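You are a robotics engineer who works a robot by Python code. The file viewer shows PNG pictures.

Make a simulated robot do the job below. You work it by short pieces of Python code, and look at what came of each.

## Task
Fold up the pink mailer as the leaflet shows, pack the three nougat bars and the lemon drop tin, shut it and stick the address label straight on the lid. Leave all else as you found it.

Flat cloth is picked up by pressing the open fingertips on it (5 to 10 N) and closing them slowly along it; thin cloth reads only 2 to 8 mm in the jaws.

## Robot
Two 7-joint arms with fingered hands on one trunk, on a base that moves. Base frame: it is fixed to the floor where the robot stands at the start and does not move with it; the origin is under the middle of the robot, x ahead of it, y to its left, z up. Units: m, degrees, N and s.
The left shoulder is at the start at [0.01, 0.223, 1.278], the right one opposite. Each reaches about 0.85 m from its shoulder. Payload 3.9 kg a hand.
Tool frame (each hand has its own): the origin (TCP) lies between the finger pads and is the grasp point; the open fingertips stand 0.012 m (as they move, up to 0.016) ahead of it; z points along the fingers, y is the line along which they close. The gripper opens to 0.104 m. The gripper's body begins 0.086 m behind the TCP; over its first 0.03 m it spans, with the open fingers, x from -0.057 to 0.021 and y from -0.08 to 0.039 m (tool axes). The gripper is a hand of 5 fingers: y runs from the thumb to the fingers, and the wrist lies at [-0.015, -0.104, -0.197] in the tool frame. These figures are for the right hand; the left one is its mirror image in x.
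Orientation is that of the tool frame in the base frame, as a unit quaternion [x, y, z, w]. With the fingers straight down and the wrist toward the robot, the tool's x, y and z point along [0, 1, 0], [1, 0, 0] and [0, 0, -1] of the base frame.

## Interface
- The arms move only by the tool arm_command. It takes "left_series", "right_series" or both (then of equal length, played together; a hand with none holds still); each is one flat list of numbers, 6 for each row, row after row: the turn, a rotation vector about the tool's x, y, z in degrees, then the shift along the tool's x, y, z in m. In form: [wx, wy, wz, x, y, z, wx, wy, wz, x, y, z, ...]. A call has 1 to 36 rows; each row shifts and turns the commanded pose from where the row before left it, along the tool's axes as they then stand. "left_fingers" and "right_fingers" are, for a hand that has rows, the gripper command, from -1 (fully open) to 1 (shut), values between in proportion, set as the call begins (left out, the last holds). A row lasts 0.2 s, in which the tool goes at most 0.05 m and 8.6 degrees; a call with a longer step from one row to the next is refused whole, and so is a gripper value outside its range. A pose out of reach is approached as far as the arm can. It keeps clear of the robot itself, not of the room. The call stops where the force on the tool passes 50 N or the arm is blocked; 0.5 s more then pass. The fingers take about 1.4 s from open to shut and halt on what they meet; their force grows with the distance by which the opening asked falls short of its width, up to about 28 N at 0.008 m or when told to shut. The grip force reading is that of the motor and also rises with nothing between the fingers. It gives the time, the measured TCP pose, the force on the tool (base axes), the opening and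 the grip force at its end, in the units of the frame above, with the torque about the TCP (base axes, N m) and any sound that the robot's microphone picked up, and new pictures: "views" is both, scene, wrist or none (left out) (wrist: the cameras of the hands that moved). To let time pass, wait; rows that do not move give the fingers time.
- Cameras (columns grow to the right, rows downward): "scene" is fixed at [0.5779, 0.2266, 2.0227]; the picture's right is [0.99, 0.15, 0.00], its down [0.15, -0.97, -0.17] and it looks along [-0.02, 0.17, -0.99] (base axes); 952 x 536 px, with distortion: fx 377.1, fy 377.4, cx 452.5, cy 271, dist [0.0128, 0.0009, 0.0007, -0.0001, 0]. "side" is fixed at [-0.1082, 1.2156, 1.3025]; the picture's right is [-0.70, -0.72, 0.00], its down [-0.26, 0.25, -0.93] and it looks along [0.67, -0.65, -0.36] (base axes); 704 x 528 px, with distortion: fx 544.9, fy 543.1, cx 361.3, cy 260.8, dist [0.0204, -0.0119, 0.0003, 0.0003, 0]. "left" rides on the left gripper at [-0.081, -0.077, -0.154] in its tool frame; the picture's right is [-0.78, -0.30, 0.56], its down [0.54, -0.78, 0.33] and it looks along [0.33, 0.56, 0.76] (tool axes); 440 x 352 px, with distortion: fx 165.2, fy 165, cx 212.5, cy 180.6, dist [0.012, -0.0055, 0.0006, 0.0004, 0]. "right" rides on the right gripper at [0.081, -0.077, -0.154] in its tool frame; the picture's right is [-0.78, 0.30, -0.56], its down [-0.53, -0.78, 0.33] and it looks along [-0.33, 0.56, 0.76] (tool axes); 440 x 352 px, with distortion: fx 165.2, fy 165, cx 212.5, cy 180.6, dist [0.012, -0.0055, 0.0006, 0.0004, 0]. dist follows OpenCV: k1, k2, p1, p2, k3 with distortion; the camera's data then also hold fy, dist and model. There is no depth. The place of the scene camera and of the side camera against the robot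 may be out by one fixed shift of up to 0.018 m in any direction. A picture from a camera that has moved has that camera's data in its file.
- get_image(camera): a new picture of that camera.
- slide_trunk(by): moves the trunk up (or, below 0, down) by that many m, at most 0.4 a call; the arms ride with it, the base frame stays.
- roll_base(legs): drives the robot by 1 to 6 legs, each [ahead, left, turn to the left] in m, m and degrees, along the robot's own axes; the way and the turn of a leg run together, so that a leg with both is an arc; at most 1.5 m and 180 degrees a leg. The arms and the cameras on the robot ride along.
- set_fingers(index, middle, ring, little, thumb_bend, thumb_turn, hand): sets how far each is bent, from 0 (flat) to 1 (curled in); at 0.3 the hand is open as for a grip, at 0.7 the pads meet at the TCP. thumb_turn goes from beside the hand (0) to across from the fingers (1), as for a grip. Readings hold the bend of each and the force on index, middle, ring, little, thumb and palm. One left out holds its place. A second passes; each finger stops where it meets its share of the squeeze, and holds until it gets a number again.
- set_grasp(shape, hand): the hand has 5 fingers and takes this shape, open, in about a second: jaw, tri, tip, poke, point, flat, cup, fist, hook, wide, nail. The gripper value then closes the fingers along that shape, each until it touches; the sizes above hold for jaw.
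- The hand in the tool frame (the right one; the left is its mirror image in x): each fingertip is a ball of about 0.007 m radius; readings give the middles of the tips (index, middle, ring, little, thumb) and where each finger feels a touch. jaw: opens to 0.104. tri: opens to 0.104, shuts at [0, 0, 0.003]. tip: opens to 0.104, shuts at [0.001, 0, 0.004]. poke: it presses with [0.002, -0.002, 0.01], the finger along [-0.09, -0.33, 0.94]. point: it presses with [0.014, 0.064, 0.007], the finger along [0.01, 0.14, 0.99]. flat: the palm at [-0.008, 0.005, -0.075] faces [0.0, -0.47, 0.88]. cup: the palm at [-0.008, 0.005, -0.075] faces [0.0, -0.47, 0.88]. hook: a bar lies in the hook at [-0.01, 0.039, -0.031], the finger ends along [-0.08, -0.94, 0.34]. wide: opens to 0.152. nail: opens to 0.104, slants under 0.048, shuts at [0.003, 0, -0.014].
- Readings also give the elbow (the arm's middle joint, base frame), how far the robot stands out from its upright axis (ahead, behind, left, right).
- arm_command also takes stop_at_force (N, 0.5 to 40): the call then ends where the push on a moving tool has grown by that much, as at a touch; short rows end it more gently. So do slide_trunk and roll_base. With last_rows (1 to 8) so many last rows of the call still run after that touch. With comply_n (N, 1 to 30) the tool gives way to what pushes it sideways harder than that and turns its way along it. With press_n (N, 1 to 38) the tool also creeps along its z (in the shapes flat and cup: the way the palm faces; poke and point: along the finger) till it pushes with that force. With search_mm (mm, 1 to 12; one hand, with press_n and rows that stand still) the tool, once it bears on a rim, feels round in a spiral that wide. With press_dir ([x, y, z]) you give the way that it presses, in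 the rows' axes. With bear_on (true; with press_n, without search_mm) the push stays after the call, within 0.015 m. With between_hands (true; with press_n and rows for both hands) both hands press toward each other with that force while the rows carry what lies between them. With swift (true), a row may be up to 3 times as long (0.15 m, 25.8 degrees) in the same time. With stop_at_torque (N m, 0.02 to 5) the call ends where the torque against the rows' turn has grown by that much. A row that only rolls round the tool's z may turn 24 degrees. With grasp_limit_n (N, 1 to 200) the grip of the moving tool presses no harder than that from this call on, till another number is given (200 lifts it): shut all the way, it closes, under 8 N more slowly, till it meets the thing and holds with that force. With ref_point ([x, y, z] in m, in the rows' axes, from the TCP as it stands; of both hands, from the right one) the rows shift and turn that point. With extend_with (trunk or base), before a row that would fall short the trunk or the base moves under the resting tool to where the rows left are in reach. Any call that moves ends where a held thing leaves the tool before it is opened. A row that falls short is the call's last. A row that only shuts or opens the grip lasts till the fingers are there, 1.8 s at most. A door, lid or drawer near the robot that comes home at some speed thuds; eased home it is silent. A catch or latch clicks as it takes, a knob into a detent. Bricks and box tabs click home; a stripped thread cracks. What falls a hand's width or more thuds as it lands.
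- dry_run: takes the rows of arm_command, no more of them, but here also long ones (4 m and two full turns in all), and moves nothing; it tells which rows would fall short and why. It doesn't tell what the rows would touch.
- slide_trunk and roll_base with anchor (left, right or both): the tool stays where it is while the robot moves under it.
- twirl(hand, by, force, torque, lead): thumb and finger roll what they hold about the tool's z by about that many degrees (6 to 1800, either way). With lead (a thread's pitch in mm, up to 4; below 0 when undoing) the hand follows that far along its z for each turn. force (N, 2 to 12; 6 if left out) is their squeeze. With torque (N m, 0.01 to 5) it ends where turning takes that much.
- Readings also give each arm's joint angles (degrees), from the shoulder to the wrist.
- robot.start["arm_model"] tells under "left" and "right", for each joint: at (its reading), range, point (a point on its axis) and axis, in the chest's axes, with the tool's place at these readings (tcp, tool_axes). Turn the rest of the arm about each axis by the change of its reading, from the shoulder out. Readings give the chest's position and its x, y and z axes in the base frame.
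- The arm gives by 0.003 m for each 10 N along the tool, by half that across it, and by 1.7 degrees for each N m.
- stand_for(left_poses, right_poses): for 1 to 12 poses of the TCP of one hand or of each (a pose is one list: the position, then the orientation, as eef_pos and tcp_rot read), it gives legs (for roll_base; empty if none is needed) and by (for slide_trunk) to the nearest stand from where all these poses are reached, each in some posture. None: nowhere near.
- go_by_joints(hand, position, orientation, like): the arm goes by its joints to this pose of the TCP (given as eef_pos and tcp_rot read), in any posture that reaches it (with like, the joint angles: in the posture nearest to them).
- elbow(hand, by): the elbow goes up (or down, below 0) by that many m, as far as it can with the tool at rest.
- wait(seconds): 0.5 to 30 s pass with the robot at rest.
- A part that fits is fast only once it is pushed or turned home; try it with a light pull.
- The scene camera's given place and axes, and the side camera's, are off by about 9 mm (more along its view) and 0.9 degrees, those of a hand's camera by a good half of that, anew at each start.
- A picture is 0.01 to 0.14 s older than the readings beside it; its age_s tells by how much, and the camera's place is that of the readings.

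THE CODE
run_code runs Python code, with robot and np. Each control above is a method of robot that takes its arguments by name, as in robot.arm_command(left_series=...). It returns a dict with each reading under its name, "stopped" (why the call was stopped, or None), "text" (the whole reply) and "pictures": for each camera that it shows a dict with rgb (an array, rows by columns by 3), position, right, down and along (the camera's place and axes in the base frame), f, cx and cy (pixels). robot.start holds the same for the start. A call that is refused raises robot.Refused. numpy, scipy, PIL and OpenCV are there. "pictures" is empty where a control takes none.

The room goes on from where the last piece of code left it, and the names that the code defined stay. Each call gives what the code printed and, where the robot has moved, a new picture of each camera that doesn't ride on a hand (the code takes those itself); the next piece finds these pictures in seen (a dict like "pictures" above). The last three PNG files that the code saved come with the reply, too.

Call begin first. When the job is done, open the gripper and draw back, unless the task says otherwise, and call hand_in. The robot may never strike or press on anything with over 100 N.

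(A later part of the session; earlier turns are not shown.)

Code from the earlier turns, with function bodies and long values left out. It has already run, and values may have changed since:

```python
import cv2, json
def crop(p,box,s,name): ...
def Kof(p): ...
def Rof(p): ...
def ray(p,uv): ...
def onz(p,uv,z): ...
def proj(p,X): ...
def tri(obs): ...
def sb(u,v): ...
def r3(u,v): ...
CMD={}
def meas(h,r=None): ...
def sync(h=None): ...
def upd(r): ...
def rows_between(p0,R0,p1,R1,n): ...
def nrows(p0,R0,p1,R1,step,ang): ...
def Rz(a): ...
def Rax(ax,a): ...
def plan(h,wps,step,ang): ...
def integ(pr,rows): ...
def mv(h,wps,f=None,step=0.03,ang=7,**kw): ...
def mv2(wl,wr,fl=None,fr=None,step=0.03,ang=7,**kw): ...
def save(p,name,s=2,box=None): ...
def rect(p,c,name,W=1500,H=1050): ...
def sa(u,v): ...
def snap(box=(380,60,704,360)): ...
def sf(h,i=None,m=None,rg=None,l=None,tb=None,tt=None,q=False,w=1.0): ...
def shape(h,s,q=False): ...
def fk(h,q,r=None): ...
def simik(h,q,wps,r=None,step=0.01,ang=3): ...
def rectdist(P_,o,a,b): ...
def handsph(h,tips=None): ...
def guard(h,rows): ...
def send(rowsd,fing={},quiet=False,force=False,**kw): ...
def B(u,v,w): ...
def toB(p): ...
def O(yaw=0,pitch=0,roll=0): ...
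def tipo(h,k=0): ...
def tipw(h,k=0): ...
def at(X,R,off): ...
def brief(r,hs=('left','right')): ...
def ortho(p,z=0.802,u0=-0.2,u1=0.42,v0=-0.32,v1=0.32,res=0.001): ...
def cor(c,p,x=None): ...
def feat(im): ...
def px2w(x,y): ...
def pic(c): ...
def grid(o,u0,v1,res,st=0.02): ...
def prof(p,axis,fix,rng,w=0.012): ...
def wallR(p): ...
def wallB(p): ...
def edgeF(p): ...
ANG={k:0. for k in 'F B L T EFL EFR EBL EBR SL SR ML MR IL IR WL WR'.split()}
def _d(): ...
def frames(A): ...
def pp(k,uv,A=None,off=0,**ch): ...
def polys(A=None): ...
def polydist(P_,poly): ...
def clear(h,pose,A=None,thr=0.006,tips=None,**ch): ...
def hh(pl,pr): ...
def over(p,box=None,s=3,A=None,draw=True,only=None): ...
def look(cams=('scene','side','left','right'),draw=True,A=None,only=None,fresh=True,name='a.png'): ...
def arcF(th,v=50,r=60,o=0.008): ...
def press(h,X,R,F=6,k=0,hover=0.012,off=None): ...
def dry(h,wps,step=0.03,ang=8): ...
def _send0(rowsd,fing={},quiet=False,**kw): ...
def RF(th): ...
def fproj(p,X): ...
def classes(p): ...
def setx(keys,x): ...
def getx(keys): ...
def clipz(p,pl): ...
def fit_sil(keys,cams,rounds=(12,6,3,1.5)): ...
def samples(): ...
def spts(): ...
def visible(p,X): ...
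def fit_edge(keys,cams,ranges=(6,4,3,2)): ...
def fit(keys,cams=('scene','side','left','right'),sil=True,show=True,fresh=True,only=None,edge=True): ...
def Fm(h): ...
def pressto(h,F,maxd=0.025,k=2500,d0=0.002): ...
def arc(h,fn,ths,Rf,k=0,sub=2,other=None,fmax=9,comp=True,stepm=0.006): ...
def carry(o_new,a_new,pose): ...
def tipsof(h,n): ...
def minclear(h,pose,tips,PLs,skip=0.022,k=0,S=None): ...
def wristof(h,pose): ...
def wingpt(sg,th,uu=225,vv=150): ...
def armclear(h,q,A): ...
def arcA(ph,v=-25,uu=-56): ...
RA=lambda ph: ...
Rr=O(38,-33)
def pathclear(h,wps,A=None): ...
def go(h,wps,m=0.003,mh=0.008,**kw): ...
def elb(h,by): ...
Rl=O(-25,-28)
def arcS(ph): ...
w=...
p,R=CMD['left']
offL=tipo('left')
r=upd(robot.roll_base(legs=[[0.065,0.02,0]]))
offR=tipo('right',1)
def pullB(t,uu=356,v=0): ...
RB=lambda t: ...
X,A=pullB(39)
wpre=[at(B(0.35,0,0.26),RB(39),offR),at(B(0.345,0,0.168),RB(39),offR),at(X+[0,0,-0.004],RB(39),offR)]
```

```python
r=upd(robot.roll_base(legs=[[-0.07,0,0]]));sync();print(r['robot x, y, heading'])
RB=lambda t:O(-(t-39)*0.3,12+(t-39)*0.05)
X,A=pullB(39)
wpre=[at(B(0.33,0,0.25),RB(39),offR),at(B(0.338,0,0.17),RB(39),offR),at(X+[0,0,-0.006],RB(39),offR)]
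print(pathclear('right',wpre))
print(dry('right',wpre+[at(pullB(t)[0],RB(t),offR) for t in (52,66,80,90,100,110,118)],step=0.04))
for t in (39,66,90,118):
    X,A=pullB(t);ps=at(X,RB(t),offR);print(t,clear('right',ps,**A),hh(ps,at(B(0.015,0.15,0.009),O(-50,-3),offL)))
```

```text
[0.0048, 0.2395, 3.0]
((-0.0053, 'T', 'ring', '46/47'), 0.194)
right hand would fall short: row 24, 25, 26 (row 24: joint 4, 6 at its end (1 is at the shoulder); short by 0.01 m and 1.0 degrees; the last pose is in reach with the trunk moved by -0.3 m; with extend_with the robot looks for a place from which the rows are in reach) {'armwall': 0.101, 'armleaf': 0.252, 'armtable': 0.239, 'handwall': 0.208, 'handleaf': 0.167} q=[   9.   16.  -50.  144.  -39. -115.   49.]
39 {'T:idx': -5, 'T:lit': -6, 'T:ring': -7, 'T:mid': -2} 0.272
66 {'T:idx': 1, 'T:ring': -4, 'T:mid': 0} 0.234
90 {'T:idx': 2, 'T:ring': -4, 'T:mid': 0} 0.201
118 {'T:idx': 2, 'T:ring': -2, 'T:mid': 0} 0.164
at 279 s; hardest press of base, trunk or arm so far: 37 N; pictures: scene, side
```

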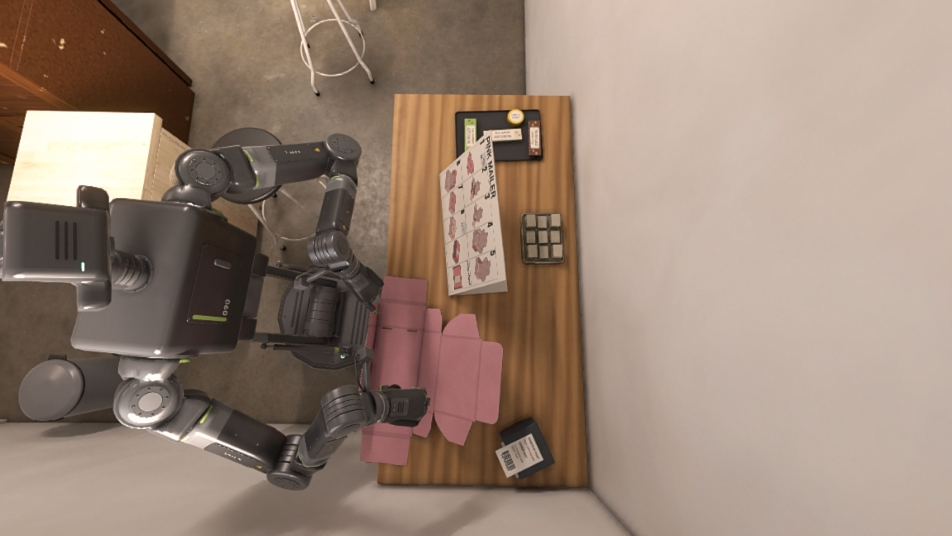

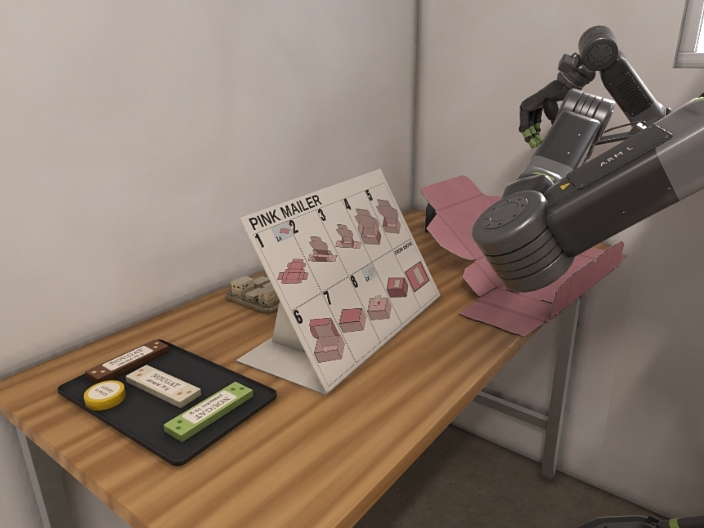

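```python
Rl=O(-50,-3)
go('left',[at(B(0.015,0.15,0.10),Rl,offL),at(B(0.015,0.15,0.013),Rl,offL),(None,None,3)],quiet=True)
pressto('left',11,k=1600)
RB=lambda t:O(-(t-39)*0.15,10+(t-39)*0.05)
X,A=pullB(39)
wpre=[at(B(0.20,0,0.28),RB(39),offR),at(B(0.33,0,0.25),RB(39),offR),at(B(0.336,0,0.17),RB(39),offR)]
go('right',wpre)
mv('right',[at(X+[0,0,-0.008],RB(39),offR)],step=0.008)
OFF0={'left':offL,'right':offR}
arc('right',lambda t:pullB(t)[0],[39,48,57,66,78,90],RB,k=1,other='left',comp=False,stepm=0.012)
ANG.update(B=88,L=18)
fit('x y a B L T',cams=('scene','side','left','right'))
```

```text
t=288.0   L tcpB=[-0.014  0.205  0.01 ] idxB=[0.0155 0.1472 0.0085] F=[-2.1  2.7 10.5] ff=[10.7, 0.0, 0.0, 0.0, 0.1, 0.0] q=[ 33  33 -65 103  36 -54  13]
Traceback (most recent call last):
  File "code42", line 8, in <module>
    go('right',wpre)
    ~~^^^^^^^^^^^^^^
  File "code33", line 16, in go
    if b[0]<m or hm<mh: raise RuntimeError(f'path {h}: {b} hand-hand {hm}')
                        ^^^^^^^^^^^^^^^^^^^^^^^^^^^^^^^^^^^^^^^^^^^^^^^^^^^
RuntimeError: path right: (0.0005, 'T', 'thumb', '42/43') hand-hand 0.261
at 288 s; hardest press of base, trunk or arm so far: 37 N; pictures: scene, side
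```

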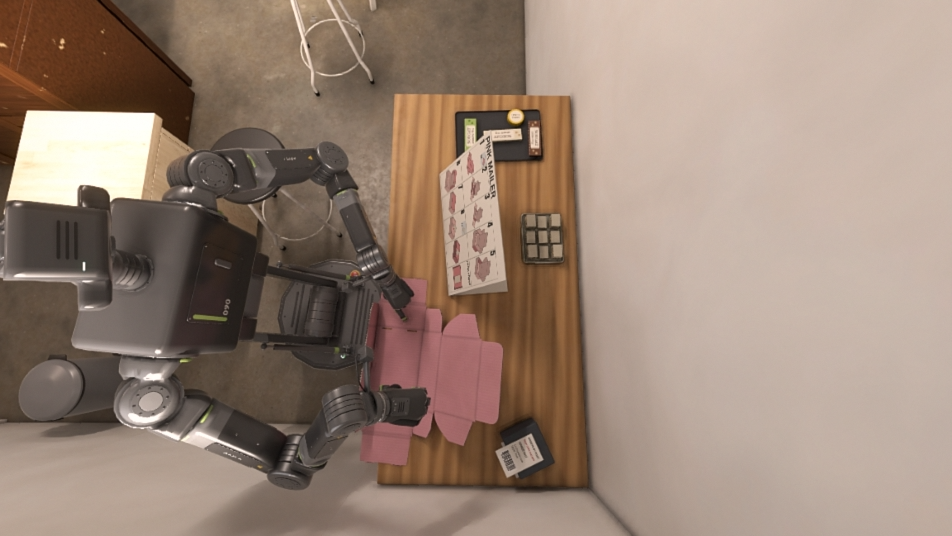

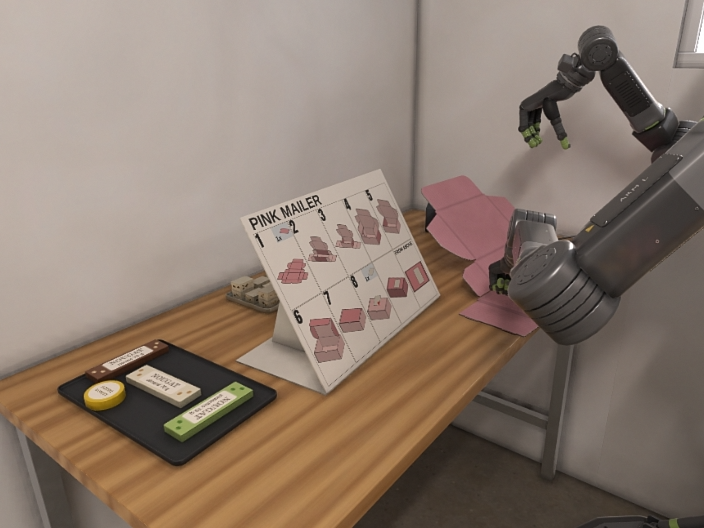

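```python
sf('right',tb=0.5,tt=0.15,w=1.5);offR=tipo('right',1)
wpre=[at(B(0.20,0,0.28),RB(39),offR),at(B(0.33,0,0.25),RB(39),offR),at(B(0.336,0,0.17),RB(39),offR)]
go('right',wpre)
mv('right',[at(X+[0,0,-0.008],RB(39),offR)],step=0.008)
OFF0={'left':offL,'right':offR}
arc('right',lambda t:pullB(t)[0],[39,48,57,66,78,90],RB,k=1,other='left',comp=False,stepm=0.012)
ANG.update(B=88,L=18)
fit('x y a B L T',cams=('scene','side','left','right'))
```

```text
[0.73, 0.73, 0.73, 0.62, 0.53, 0.83] [[0.0045, -0.0005, -0.0004], [-0.0109, 0.0012, -0.0011], [-0.0267, 0.0006, -0.005], [-0.0454, 0.0162, -0.0089], [0.029, -0.0386, 0.0019]] [0.0, 0.1, 0.1, 0.1, 0.0, 0.1]
Traceback (most recent call last):
  File "code43", line 4, in <module>
    go('right',wpre)
    ~~^^^^^^^^^^^^^^
  File "code33", line 16, in go
    if b[0]<m or hm<mh: raise RuntimeError(f'path {h}: {b} hand-hand {hm}')
                        ^^^^^^^^^^^^^^^^^^^^^^^^^^^^^^^^^^^^^^^^^^^^^^^^^^^
RuntimeError: path right: (-0.0079, 'T', 'thumb', '40/43') hand-hand 0.261
at 292 s; hardest press of base, trunk or arm so far: 37 N; pictures: scene, side
```

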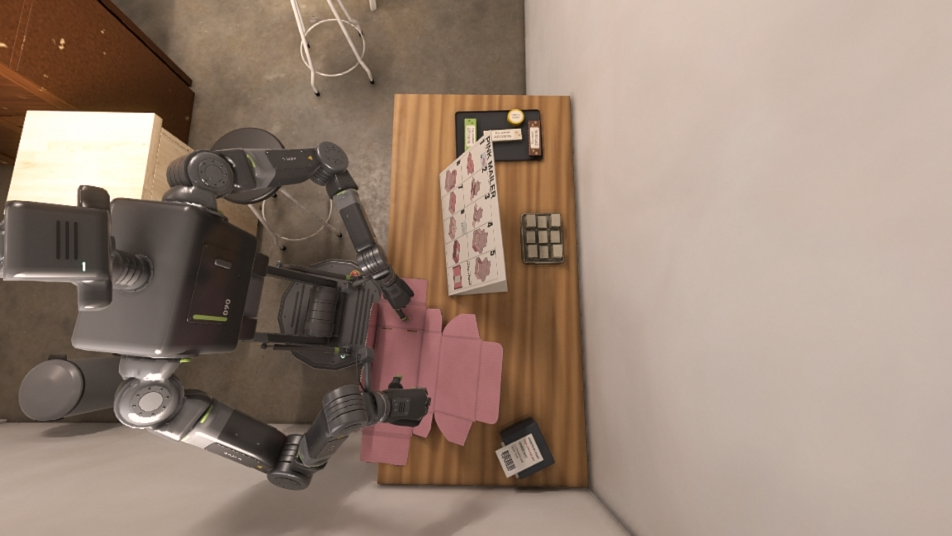

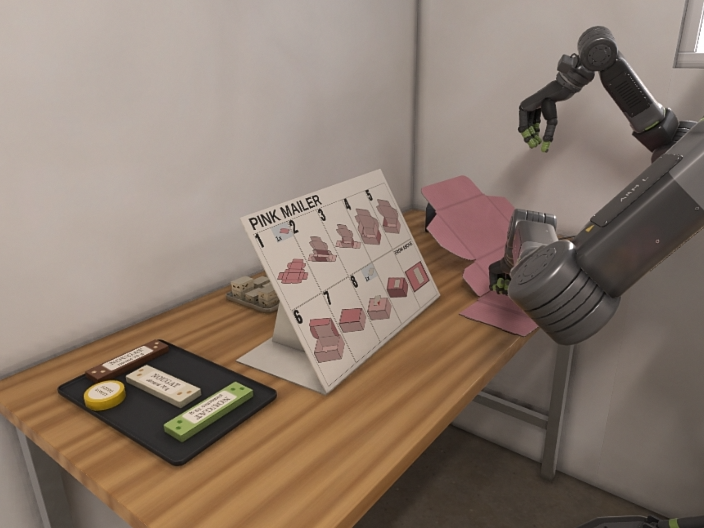

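```python
def sf(h,i=None,m=None,rg=None,l=None,tb=None,tt=None,q=False,n=5,tol=0.05):
    t=[i,m,rg,l,tb,tt];a={k:v for k,v in zip('index middle ring little thumb_bend thumb_turn'.split(),t) if v is not None}
    prev=None
    for _ in range(n):
        r=upd(robot.set_fingers(hand=h,**a));b=np.array(r[h+'_bend'])
        if all(v is None or abs(v-x)<=tol for v,x in zip(t,b)) or (prev is not None and np.abs(b-prev).max()<0.015): break
        prev=b
    if not q: print(r[h+'_bend'],r[h+'_fingertips'],r[h+'_finger forces'])
    return r
sf('right',tb=0.3,tt=0.15);offR=tipo('right',1)
wpre=[at(B(0.20,0,0.28),RB(39),offR),at(B(0.33,0,0.25),RB(39),offR),at(B(0.336,0,0.17),RB(39),offR)]
go('right',wpre)
mv('right',[at(X+[0,0,-0.008],RB(39),offR)],step=0.008)
OFF0={'left':offL,'right':offR}
arc('right',lambda t:pullB(t)[0],[39,48,57,66,78,90],RB,k=1,other='left',comp=False,stepm=0.012)
ANG.update(B=88,L=18)
fit('x y a B L T',cams=('scene','side','left','right'))
```

```text
[0.73, 0.73, 0.73, 0.62, 0.33, 0.26] [[0.0045, -0.0005, -0.0004], [-0.0109, 0.0012, -0.0011], [-0.0267, 0.0006, -0.005], [-0.0454, 0.0162, -0.0089], [0.0952, -0.0444, -0.046]] [0.0, 0.1, 0.0, 0.1, 0.0, 0.0]
t=302.0   R tcpB=[0.335 0.011 0.167] idxB=[0.3345 0.0154 0.1677] F=[ 0.  -0.2  0.2] ff=[0.0, 0.1, 0.1, 0.1, 0.0, 0.0] q=[ 62   6 -36  42  18 -52  22] elw=0.26
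t=303.6   R tcpB=[0.297 0.01  0.16 ] idxB=[0.2962 0.0145 0.1602] F=[-0.1  1.2  0.1] ff=[0.2, 0.0, 0.1, 0.1, 0.0, 0.0] q=[ 54  12 -37  59  17 -59  28] elw=0.23
39 tip [299.   0. 169.] err [ 0.  0. -1.] F [ 0.2  0.1 -0.1] [0.0, 0.1, 0.0, 0.0, 0.0] ('o', array([-1.8,  1.5, 11. ])) []
48 tip [251.  -1. 217.] err [-1. -1. -2.] F [ 0.1  0.1 -0.6] [0.3, 0.1, 0.1, 0.0, 0.0] ('o', array([-1.6,  1.1, 10. ])) []
57 tip [194.  -2. 252.] err [-2. -2. -1.] F [ 0.2  0.1 -0.6] [0.0, 0.1, 0.5, 0.0, 0.0] ('o', array([-1.7,  1. , 10. ])) []
66 tip [131.  -1. 271.] err [-1. -1. -1.] F [ 0.5  0.1 -0.1] [0.0, 0.0, 0.8, 0.0, 0.0] ('o', array([-1.2,  1.2,  9.8])) []
78 tip [ 73.  -2. 277.] err [-0. -2. -1.] F [ 0.6 -0.1 -0.1] [0.1, 0.0, 0.6, 0.1, 0.0] ('o', array([-0.7,  1.1,  9.8])) []
90 tip [ 17.   0. 271.] err [0. 0. 0.] F [ 0.6 -0.1 -0.1] [0.0, 0.0, 0.7, 0.0, 0.0] ('o', array([-0.7,  0.8,  9.9])) []
fit (1722, 0.54) [0.4162 0.1003 0.8   ] 3.45 {'F': 84.1, 'B': 101.0, 'L': 5.7, 'T': -0.8}
at 318 s; hardest press of base, trunk or arm so far: 37 N; pictures: scene, side, a.png
```

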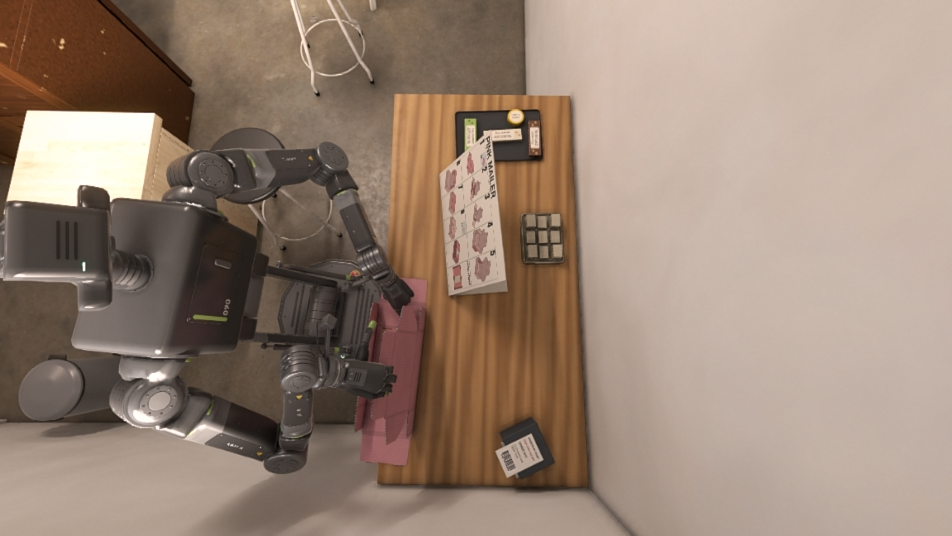

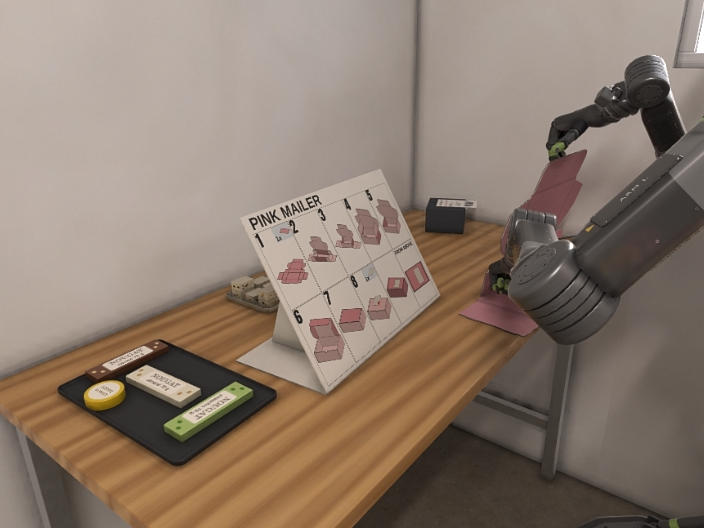

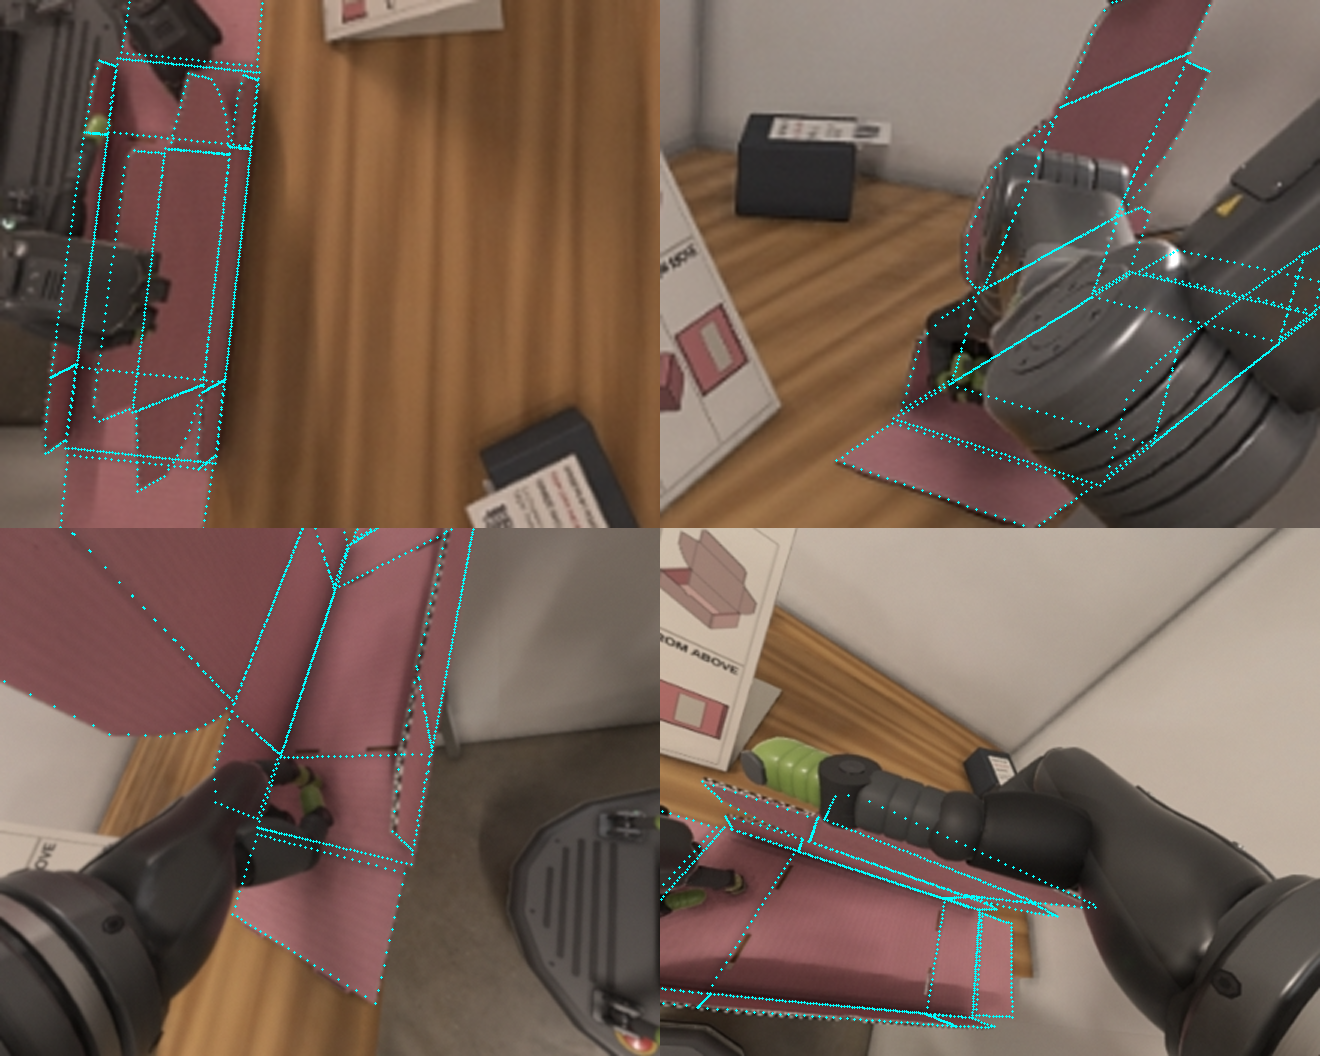

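```python
def pullB2(t): return pp('T',(354,0),off=-0.010,B=t,L=6,T=0)
RB2=lambda t:O(-8,12-(t-101)*0.3)
print(toB(pullB2(101)),toB(tipw('right',1)))
w=[at(pullB2(t),RB2(t),offR) for t in (105,110,115,120)]
print(dry('right',w,step=0.01),clear('left',meas('left'),B=120,L=6,thr=0.012))
```

```text
[0.0135 0.     0.2708] [0.0155 0.0024 0.2712]
right hand would fall short: row 8, 9, 10, 11, 12 (row 8: joint 4, 6 at its end (1 is at the shoulder); short by 0.004 m and 0.0 degrees; the last pose is in reach with the trunk moved by -0.25 m; with extend_with the robot looks for a place from which the rows are in reach) {'armwall': 0.093, 'armleaf': 0.475, 'armtable': 0.25, 'handwall': 0.289, 'handleaf': 0.327} q=[  31.   32.  -44.  144.   11. -115.   61.] {'SL:idx': -1, 'table:idx': 1}
at 318 s; hardest press of base, trunk or arm so far: 37 N; pictures: scene, side
```

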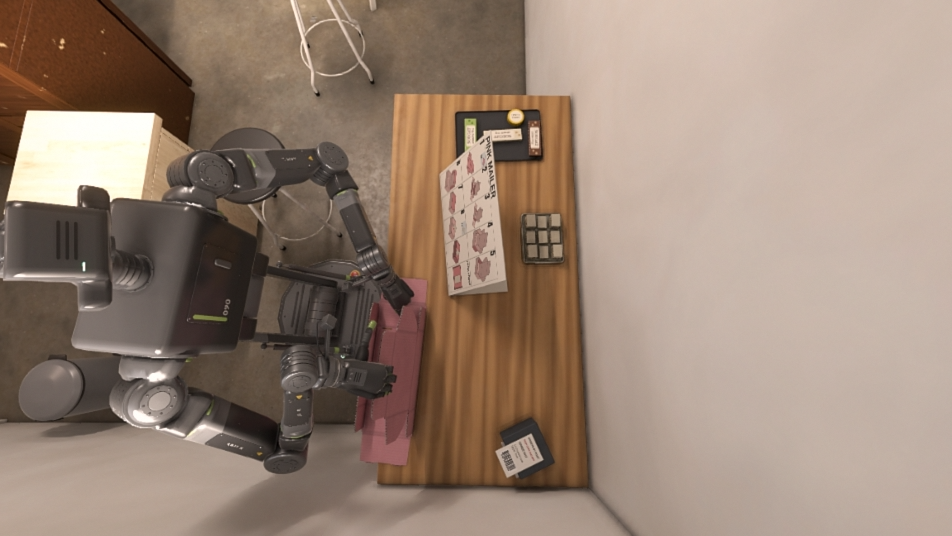

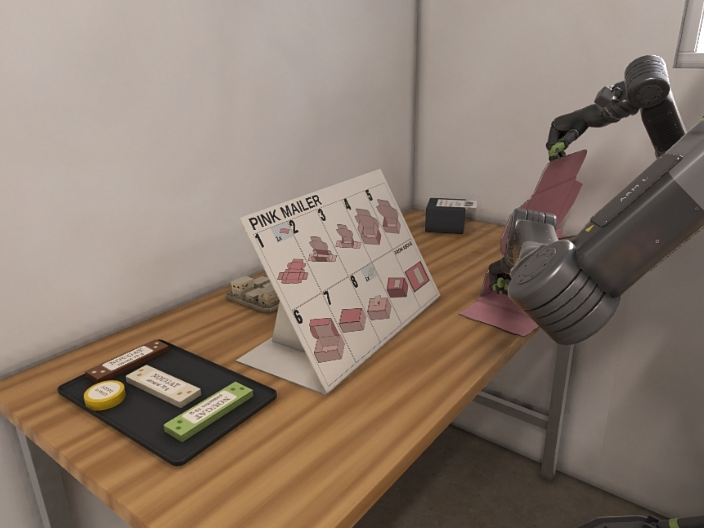

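```python
r=upd(robot.roll_base(legs=[[-0.07,0,0]],anchor='both'));brief(r);print(r['robot x, y, heading'])
sync()
mv('left',[(None,None,3)],quiet=True);pressto('left',10,k=1600)
w=[at(pullB2(t),RB2(t),offR) for t in (105,110,115,120)]
d=dry('right',w,step=0.01);print(d)
if d.startswith('every'):
    mv('right',w+[(None,None,4)],step=0.01)
    ANG.update(B=119,L=6);fit('x y a B L',show=False)
    mv('right',[at(pullB2(t),RB2(max(t,101)),offR) for t in (110,100,90,80)]+[at(pullB2(78)+[0,0,0.06],RB2(101),offR)],step=0.012)
    ANG.update(B=90,L=0);fit('x y a B L T F')
```

```text
t=320.4   L tcpB=[-0.014  0.207  0.009] idxB=[0.0146 0.1508 0.0076] F=[-0.9  1.5 11. ] ff=[10.1, 0.1, 0.0, 0.1, 0.0, 0.0] q=[ 40  27 -64  88  45 -51   3]
  R tcpB=[0.016 0.013 0.269] idxB=[0.0164 0.0187 0.2693] F=[0.4 0.6 0.8] ff=[0.1, 0.1, 0.3, 0.0, 0.0, 0.0] q=[  41   25  -36  122   10 -103   47] elw=0.17
[-0.0673, 0.2359, 3.3]
t=325.6   L tcpB=[-0.014  0.205  0.008] idxB=[0.0165 0.1468 0.0084] F=[-2.2  2.4  9.5] ff=[9.1, 0.0, 0.0, 0.1, 0.0, 0.0] q=[ 39  28 -64  88  45 -49   2]
every row is in reach {'armwall': 0.12, 'armleaf': 0.475, 'armtable': 0.291, 'handwall': 0.29, 'handleaf': 0.327} q=[  32.   27.  -36.  135.   11. -113.   51.]
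t=329.4   R tcpB=[-0.07   0.01   0.233] idxB=[-0.0689  0.0153  0.2327] F=[ 0.7 -0.1  0.7] ff=[0.1, 0.1, 0.5, 0.0, 0.0, 0.1] q=[  31   27  -36  135   11 -112   51] elw=0.17
fit (1495, 0.53) [0.4127 0.1017 0.8   ] 2.23 {'F': 84.1, 'B': 118.9, 'L': 7.1, 'T': -0.8}
t=334.7   R tcpB=[0.126 0.01  0.333] idxB=[0.1267 0.0157 0.333 ] F=[ 0.4 -0.5  0.1] ff=[0.1, 0.1, 0.1, 0.1, 0.0, 0.0] q=[ 58  18 -34  97  14 -98  40] elw=0.20
fit (1390, 0.5) [0.4124 0.1007 0.8   ] 2.29 {'F': 74.2, 'B': 84.2, 'L': 3.6, 'T': 0.8}
at 335 s; hardest press of base, trunk or arm so far: 37 N; pictures: scene, side, a.png
```

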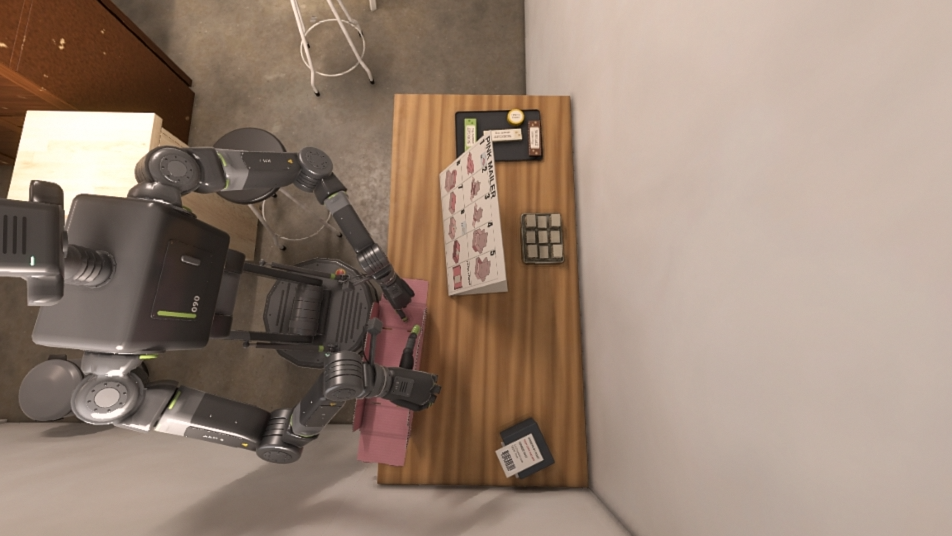

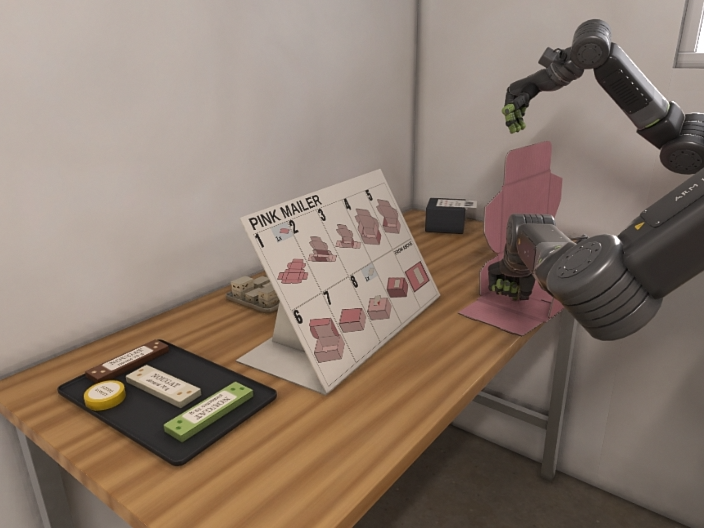

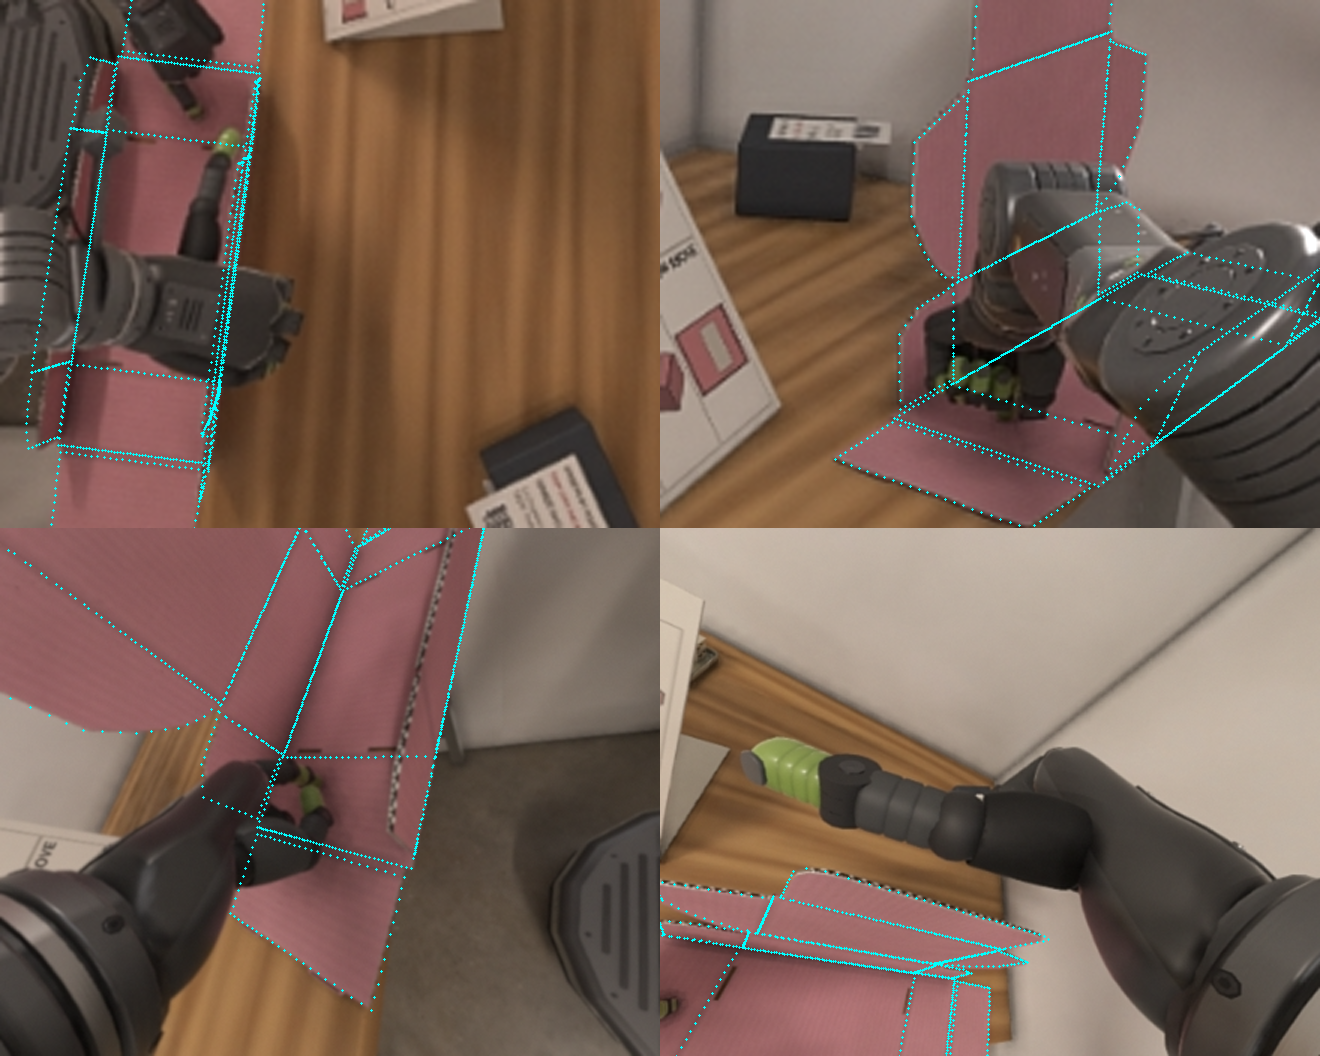

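```python
def classes(p):
    im=cv2.GaussianBlur(np.asarray(p['rgb']).astype(np.float32),(0,0),0.7)+3
    r,g,b=im[...,0],im[...,1],im[...,2]
    pink=(r/g>1.30)&(b/g>0.90)&(r>40)
    bg=((r/b>1.6)&(b/g<0.8)&(r/g>1.15))|((g>125)&(r/g<1.22)&(b/g>0.8))|((g>60)&(b/g<0.87)&(r/g>1.08)&(r/g<1.3))
    return pink,bg&~pink
ANG['F']=84;fit('x y a B L T F',show=False,fresh=False,sil=False)
print(clear('left',meas('left'),B=124,L=7,thr=0.012))
mv('right',[at(pullB2(80),RB2(101),offR)]+[at(pullB2(t),RB2(max(t,101)),offR) for t in (90,100,110,115,120,124.5)]+[(None,None,5)],step=0.012)
ANG.update(B=123,L=7);fit('x y a B L',show=False,sil=False)
mv('right',[at(pullB2(t),RB2(max(t,101)),offR) for t in (115,110,100,90,80)]+[at(pullB2(78)+[0,0,0.06],RB2(101),offR)],step=0.012)
ANG.update(B=89,L=3);fit('x y a B L T F',show=False,sil=False)
```

```text
fit (1438, 0.5) [0.4124 0.1012 0.8   ] 2.19 {'F': 84.6, 'B': 84.5, 'L': 3.3, 'T': 0.8}
{'SL:idx': -1, 'table:idx': 1}
t=341.9   R tcpB=[-0.087  0.01   0.222] idxB=[-0.0864  0.0156  0.2223] F=[ 0.5 -0.1  0.4] ff=[0.0, 0.4, 0.0, 0.0, 0.0, 0.0] q=[  29   27  -38  138    9 -115   53] elw=0.17
fit (1411, 0.54) [0.4134 0.1025 0.8   ] 2.24 {'F': 84.6, 'B': 124.0, 'L': 6.0, 'T': 0.8}
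t=347.8   R tcpB=[0.125 0.01  0.335] idxB=[0.1262 0.0159 0.335 ] F=[0.7 0.8 0.3] ff=[0.1, 0.0, 0.1, 0.0, 0.0, 0.1] q=[ 58  18 -34  97  14 -98  40] elw=0.20
fit (1430, 0.58) [0.4133 0.1007 0.8   ] 2.21 {'F': 84.5, 'B': 92.8, 'L': 2.4, 'T': 0.3}
at 348 s; hardest press of base, trunk or arm so far: 37 N; pictures: scene, side
```

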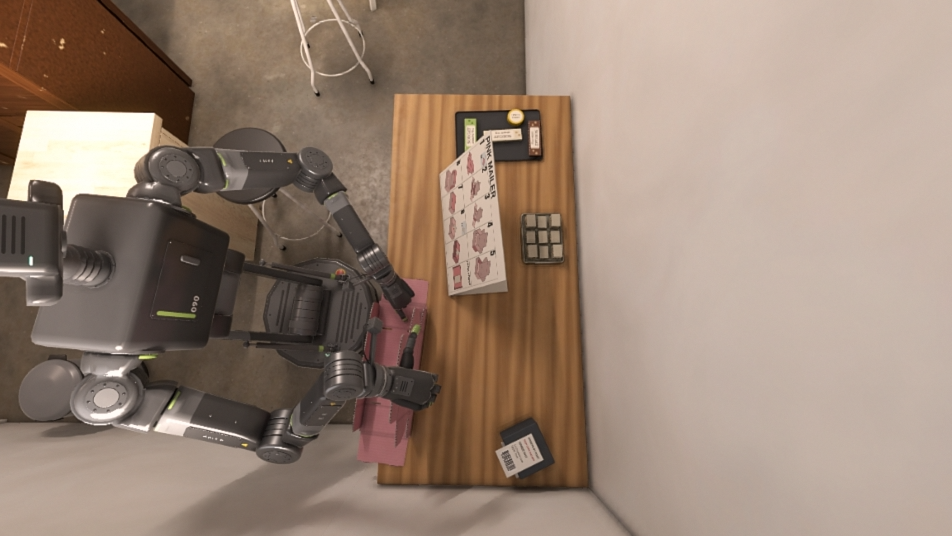

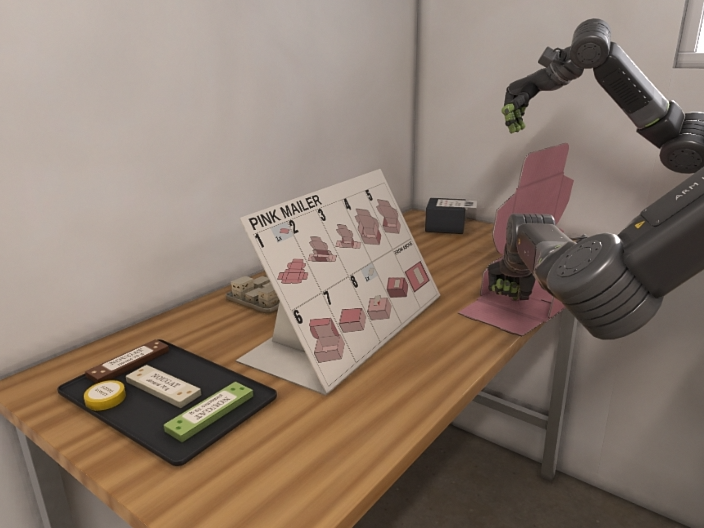

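```python
go('right',[(B(0.10,-0.10,0.35),O(-5,10)),(B(-0.02,-0.13,0.33),O(-5,15)),(B(-0.10,-0.13,0.17),O(0,5))])
shape('right','point',q=True);shape('right','point');offR=tipo('right')
p,R=CMD['left'];mv('left',[(p+[0,0,0.02],R)],quiet=True)
Rl=O(-72,-10)
print(clear('left',at(B(0.0,0.01,0.009),Rl,offL),F=122,thr=0.012))
go('left',[at(B(0.0,0.12,0.05),Rl,offL),at(B(0.0,0.01,0.04),Rl,offL),at(B(0.0,0.01,0.014),Rl,offL),(None,None,3)],quiet=True,step=0.015)
pressto('left',13,k=1600)
fit('x y a B F',show=False,sil=False)
Rr=O(5,25)
for th in (85,105,122):
    ps=at(arcF(th,v=-20,r=58),Rr,offR);print(th,clear('right',ps,F=th),hh(ps,meas('left')))
```

```text
Traceback (most recent call last):
  File "code48", line 2, in <module>
    go('right',[(B(0.10,-0.10,0.35),O(-5,10)),(B(-0.02,-0.13,0.33),O(-5,15)),(B(-0.10,-0.13,0.17),O(0,5))])
    ~~^^^^^^^^^^^^^^^^^^^^^^^^^^^^^^^^^^^^^^^^^^^^^^^^^^^^^^^^^^^^^^^^^^^^^^^^^^^^^^^^^^^^^^^^^^^^^^^^^^^^^
  File "code33", line 17, in go
    return mv(h,wps,**kw)
  File "code5", line 36, in mv
    rows,_=plan(h,wps,step,ang); return send({h:rows},{h:f},**kw)
                                        ~~~~^^^^^^^^^^^^^^^^^^^^^
  File "code11", line 51, in send
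    if bad and not force: raise RuntimeError(f'guard {h} {bad} q={q}')
                          ^^^^^^^^^^^^^^^^^^^^^^^^^^^^^^^^^^^^^^^^^^^^
RuntimeError: guard right {'armwall': 0.03} q=[ -4.2867  46.4044  -3.1184 136.7621  27.1452 -80.7716  34.9409]
at 348 s; hardest press of base, trunk or arm so far: 37 N; pictures: none, as the robot has not moved
```

```python
p,R=CMD['left'];mv('left',[(p+[0,0,0.02],R)],quiet=True)
go('left',[(B(-0.05,0.21,0.13),O(-50,-3))],quiet=True)
r=upd(robot.roll_base(legs=[[0.03,0.05,0]]));sync();brief(r);print(r['robot x, y, heading'])
elb('right',-0.05)
go('right',[(B(0.10,-0.10,0.35),O(-10,10)),(B(0.0,-0.10,0.345),O(-10,15))])
elb('right',-0.05)
go('right',[(B(-0.06,-0.08,0.30),O(-10,10)),(B(-0.10,-0.10,0.17),O(-5,5))])
elb('right',-0.05)
shape('right','point',q=True);shape('right','point');offR=tipo('right')
```

```text
t=351.6   L tcpB=[-0.02   0.261  0.131] idxB=[0.009  0.2047 0.128 ] F=[0.1 0.3 0.3] ff=[0.0, 0.0, 0.0, 0.0, 0.1, 0.1] q=[ 46  33 -60 109  49 -69  12]
  R tcpB=[0.154 0.063 0.334] idxB=[0.1551 0.0681 0.3339] F=[-0.2  0.1 -0.3] ff=[0.0, 0.1, 0.0, 0.0, 0.0, 0.0] q=[ 58  18 -34  97  14 -98  40] elw=0.25
[-0.0353, 0.2907, 2.9]
t=353.0   R tcpB=[0.154 0.062 0.334] idxB=[0.155  0.0678 0.3336] F=[-0.1  0.4  0.6] ff=[0.1, 0.0, 0.1, 0.1, 0.0, 0.1] q=[ 48  -5  -9  97 -11 -99  14] elw=0.37
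   elbow [0.2385, 0.1097, 1.0643]
t=356.3   R tcpB=[-0.    -0.099  0.344] idxB=[ 0.0006 -0.0933  0.3441] F=[ 0.4 -0.9 -1. ] ff=[0.0, 0.0, 0.1, 0.0, 0.1, 0.0] q=[  33   23    6  133   17 -115   16] elw=0.22
t=357.2  ['right hand out of reach, approached as far as the arm can: row 1'] R tcpB=[-0.    -0.098  0.344] idxB=[ 0.0007 -0.0929  0.3439] F=[ 0.7 -0.3  0.3] ff=[0.1, 0.0, 0.0, 0.1, 0.0, 0.0] q=[  33   23    6  133   17 -115   16] elw=0.22
   elbow [0.1714, -0.0512, 1.0262]
t=359.3   R tcpB=[-0.103 -0.099  0.17 ] idxB=[-0.1022 -0.0938  0.1699] F=[-0.5 -0.5 -0.3] ff=[0.0, 0.0, 0.1, 0.1, 0.0, 0.0] q=[-13  38   8 141  25 -85  29] elw=0.16
t=360.6   R tcpB=[-0.103 -0.099  0.17 ] idxB=[-0.102  -0.0936  0.1699] F=[0.3 0.1 0.2] ff=[0.1, 0.1, 0.0, 0.0, 0.0, 0.0] q=[ -9  22  14 141  21 -92  13] elw=0.24
   elbow [-0.0358, -0.0634, 0.969]
point [0.29, 1.0, 1.0, 1.0, 0.98, 0.87] [[0.014, 0.0616, -0.0004], [-0.0096, -0.007, -0.0565], [-0.0245, -0.0099, -0.0629], [-0.0367, -0.0099, -0.0672], [0.0179, 0.0319, -0.0277]]
at 365 s; hardest press of base, trunk or arm so far: 37 N; pictures: scene, side
```

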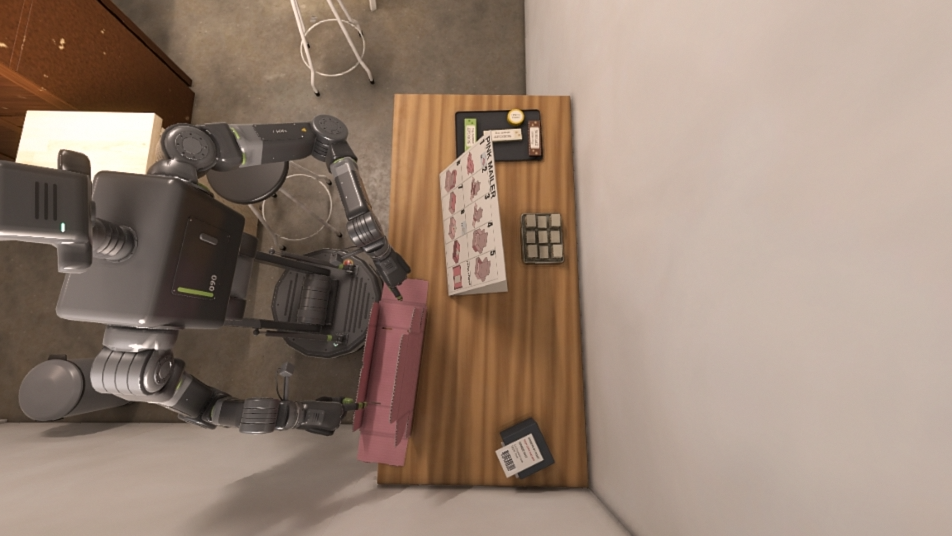

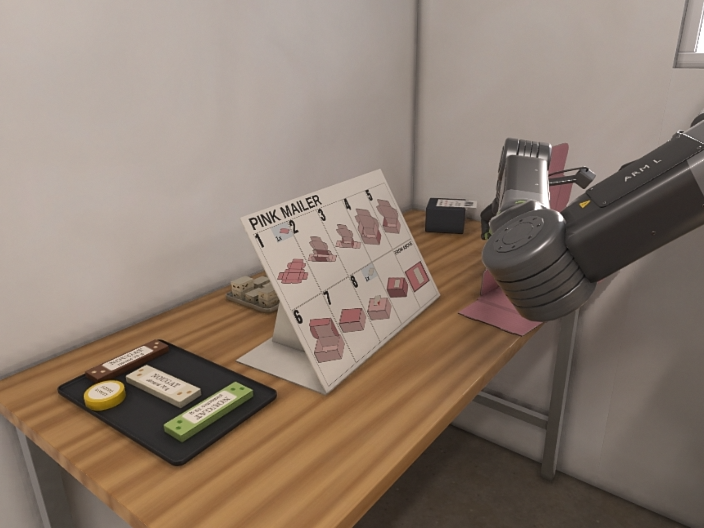

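```python
fit('x y a B F L',show=False,sil=False)
Rl=O(-70,-10)
print(clear('left',at(B(0.0,0.01,0.009),Rl,offL),F=122,thr=0.012))
go('left',[at(B(0.0,0.12,0.10),Rl,offL),at(B(0.0,0.01,0.045),Rl,offL),at(B(0.0,0.01,0.014),Rl,offL),(None,None,3)],quiet=True,step=0.015)
pressto('left',13,k=1600)
Rr=O(0,20)
for th in (85,105,122):
    ps=at(arcF(th,v=-25,r=60),Rr,offR);print(th,clear('right',ps,F=th),hh(ps,meas('left')))
def ear(k,th,r=56,zz=42):
    s=1 if k[-1]=='L' else -1;f=-1 if k[1]=='F' else 1
    return pp(k,(f*(77+zz),s*(117.5+r)),off=-0.008,**{k:th})
for k,Rf in (('EFR',lambda t:O(0+t*0.15,10)),('EBR',lambda t:O(-5,0))):
  for th in (0,30,60,90,120):
    ps=at(ear(k,th,r=60,zz=45),Rf(th),offR);print(k,th,clear('right',ps,**{'F':89,'EFR':90,k:th}),hh(ps,meas('left')))
```

```text
fit (1790, 0.53) [0.4128 0.102  0.8   ] 2.12 {'F': 86.8, 'B': 93.1, 'L': 2.6, 'T': 0.3}
{'base:idx': 1, 'F:thumb': 9, 'table:idx': 3}
t=375.4   L tcpB=[-0.009  0.07   0.017] idxB=[-0.002   0.0066  0.0079] F=[-0.9  4.8 12.4] ff=[12.9, 0.0, 0.0, 0.0, 0.1, 0.0] q=[ 56  -1 -84  63  60 -52  -7]
85 {'F:idx': 0} 0.08
105 {'F:idx': 0} 0.07
122 {'F:idx': 0} 0.059
EFR 0 {'EFR:idx': 2} 0.181
EFR 30 {'EFR:idx': 1} 0.169
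EFR 60 {'EFR:idx': 1} 0.149
EFR 90 {'EFR:idx': 0, 'EFR:thumb': 4} 0.123
EFR 120 {'F:thumb': -1, 'EFR:idx': -1, 'EFR:thumb': -5} 0.101
EBR 0 {'EBR:idx': -2} 0.148
EBR 30 {'EBR:idx': -2} 0.145
EBR 60 {'EBR:idx': -1} 0.13
EBR 90 {'EFR:thumb': -6, 'EBR:idx': 0} 0.1
EBR 120 {'EFR:ring': 1, 'EFR:mid': -6, 'EBR:idx': 0} 0.071
at 375 s; hardest press of base, trunk or arm so far: 37 N; pictures: scene, side
```

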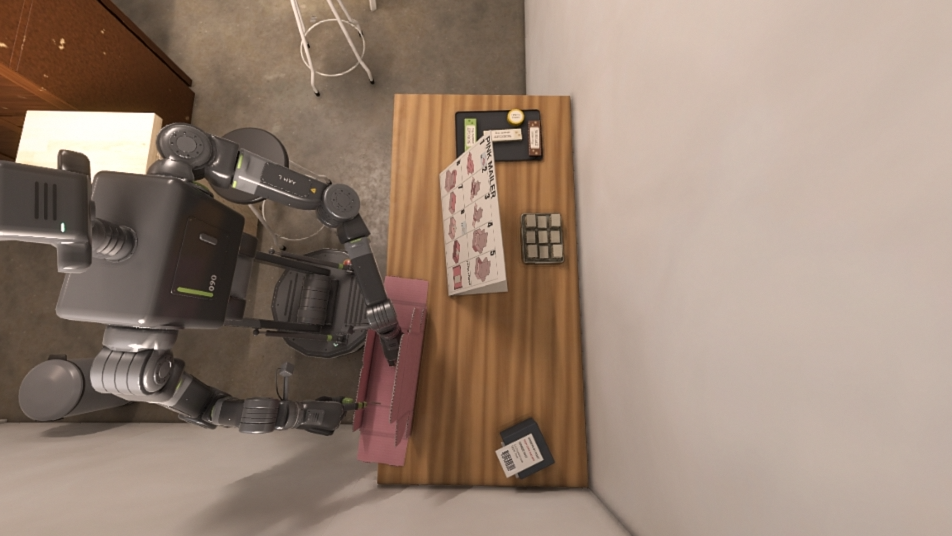

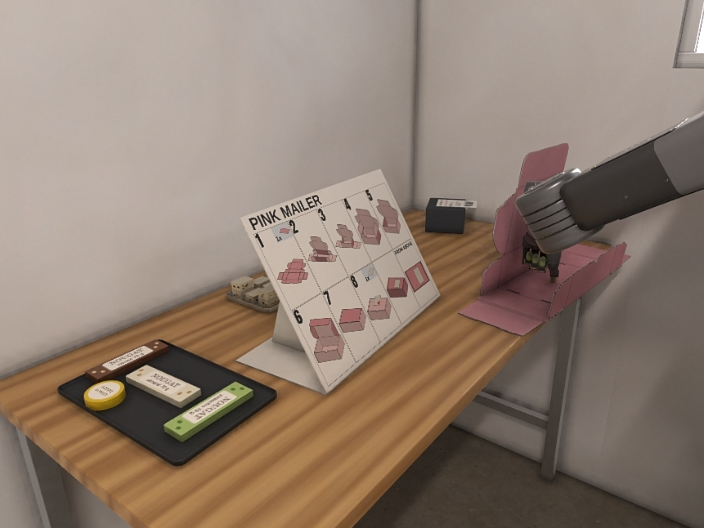

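```python
OFF0={'left':offL,'right':offR}
Rr=O(0,20)
go('right',[at(B(-0.11,-0.06,0.13),Rr,offR),at(B(-0.11,-0.025,0.062),Rr,offR)],quiet=True)
arc('right',lambda t:arcF(t,v=-25,r=60),[82,100,112,121],lambda t:Rr,other='left',comp=False)
ANG['F']=119;fit('x y a F',show=False,sil=False)
mv('right',[at(arcF(t,v=-25,r=60),Rr,offR) for t in (105,90,70)],step=0.01,quiet=True)
ANG['F']=89;fit('x y a F',show=False,sil=False)
Rr=O(-5,0)
for th in (-10,0,30,60,90,120): print(th,clear('right',at(ear('EBR',th,r=62,zz=48),Rr,offR),EBR=max(th,0)))
w=[at(B(-0.11,-0.10,0.13),O(0,10),offR),at(B(-0.02,-0.22,0.13),Rr,offR),at(B(0.10,-0.22,0.07),Rr,offR),at(ear('EBR',-12,r=85,zz=48),Rr,offR),at(ear('EBR',-12,r=62,zz=48),Rr,offR)]
print(pathclear('right',w),dry('right',w))
```

```text
!dev right 0.1314 10.8
t=376.3  ['right hand out of reach, approached as far as the arm can: row 2 (row 2: joint 4 at its end (1 is at the shoulder); short by 0.018 m and 3.0 degrees)'] R tcpB=[-0.122 -0.093  0.151] idxB=[-0.0604 -0.0826  0.1623] F=[ 0.4 -0.4 -0.8] ff=[0.0, 0.0, 0.0, 0.0, 0.0, 0.0] q=[-20  18  15 144  18 -79  10] elw=0.27
Traceback (most recent call last):
  File "code33", line 17, in go
    return mv(h,wps,**kw)
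  File "code5", line 36, in mv
    rows,_=plan(h,wps,step,ang); return send({h:rows},{h:f},**kw)
                                        ~~~~^^^^^^^^^^^^^^^^^^^^^
  File "code11", line 52, in send
    return _send0(rowsd,fing,quiet,**kw)
  File "code19", line 14, in _send0
    raise RuntimeError('fell short')
RuntimeError: fell short
at 376 s; hardest press of base, trunk or arm so far: 37 N; pictures: scene, side
```

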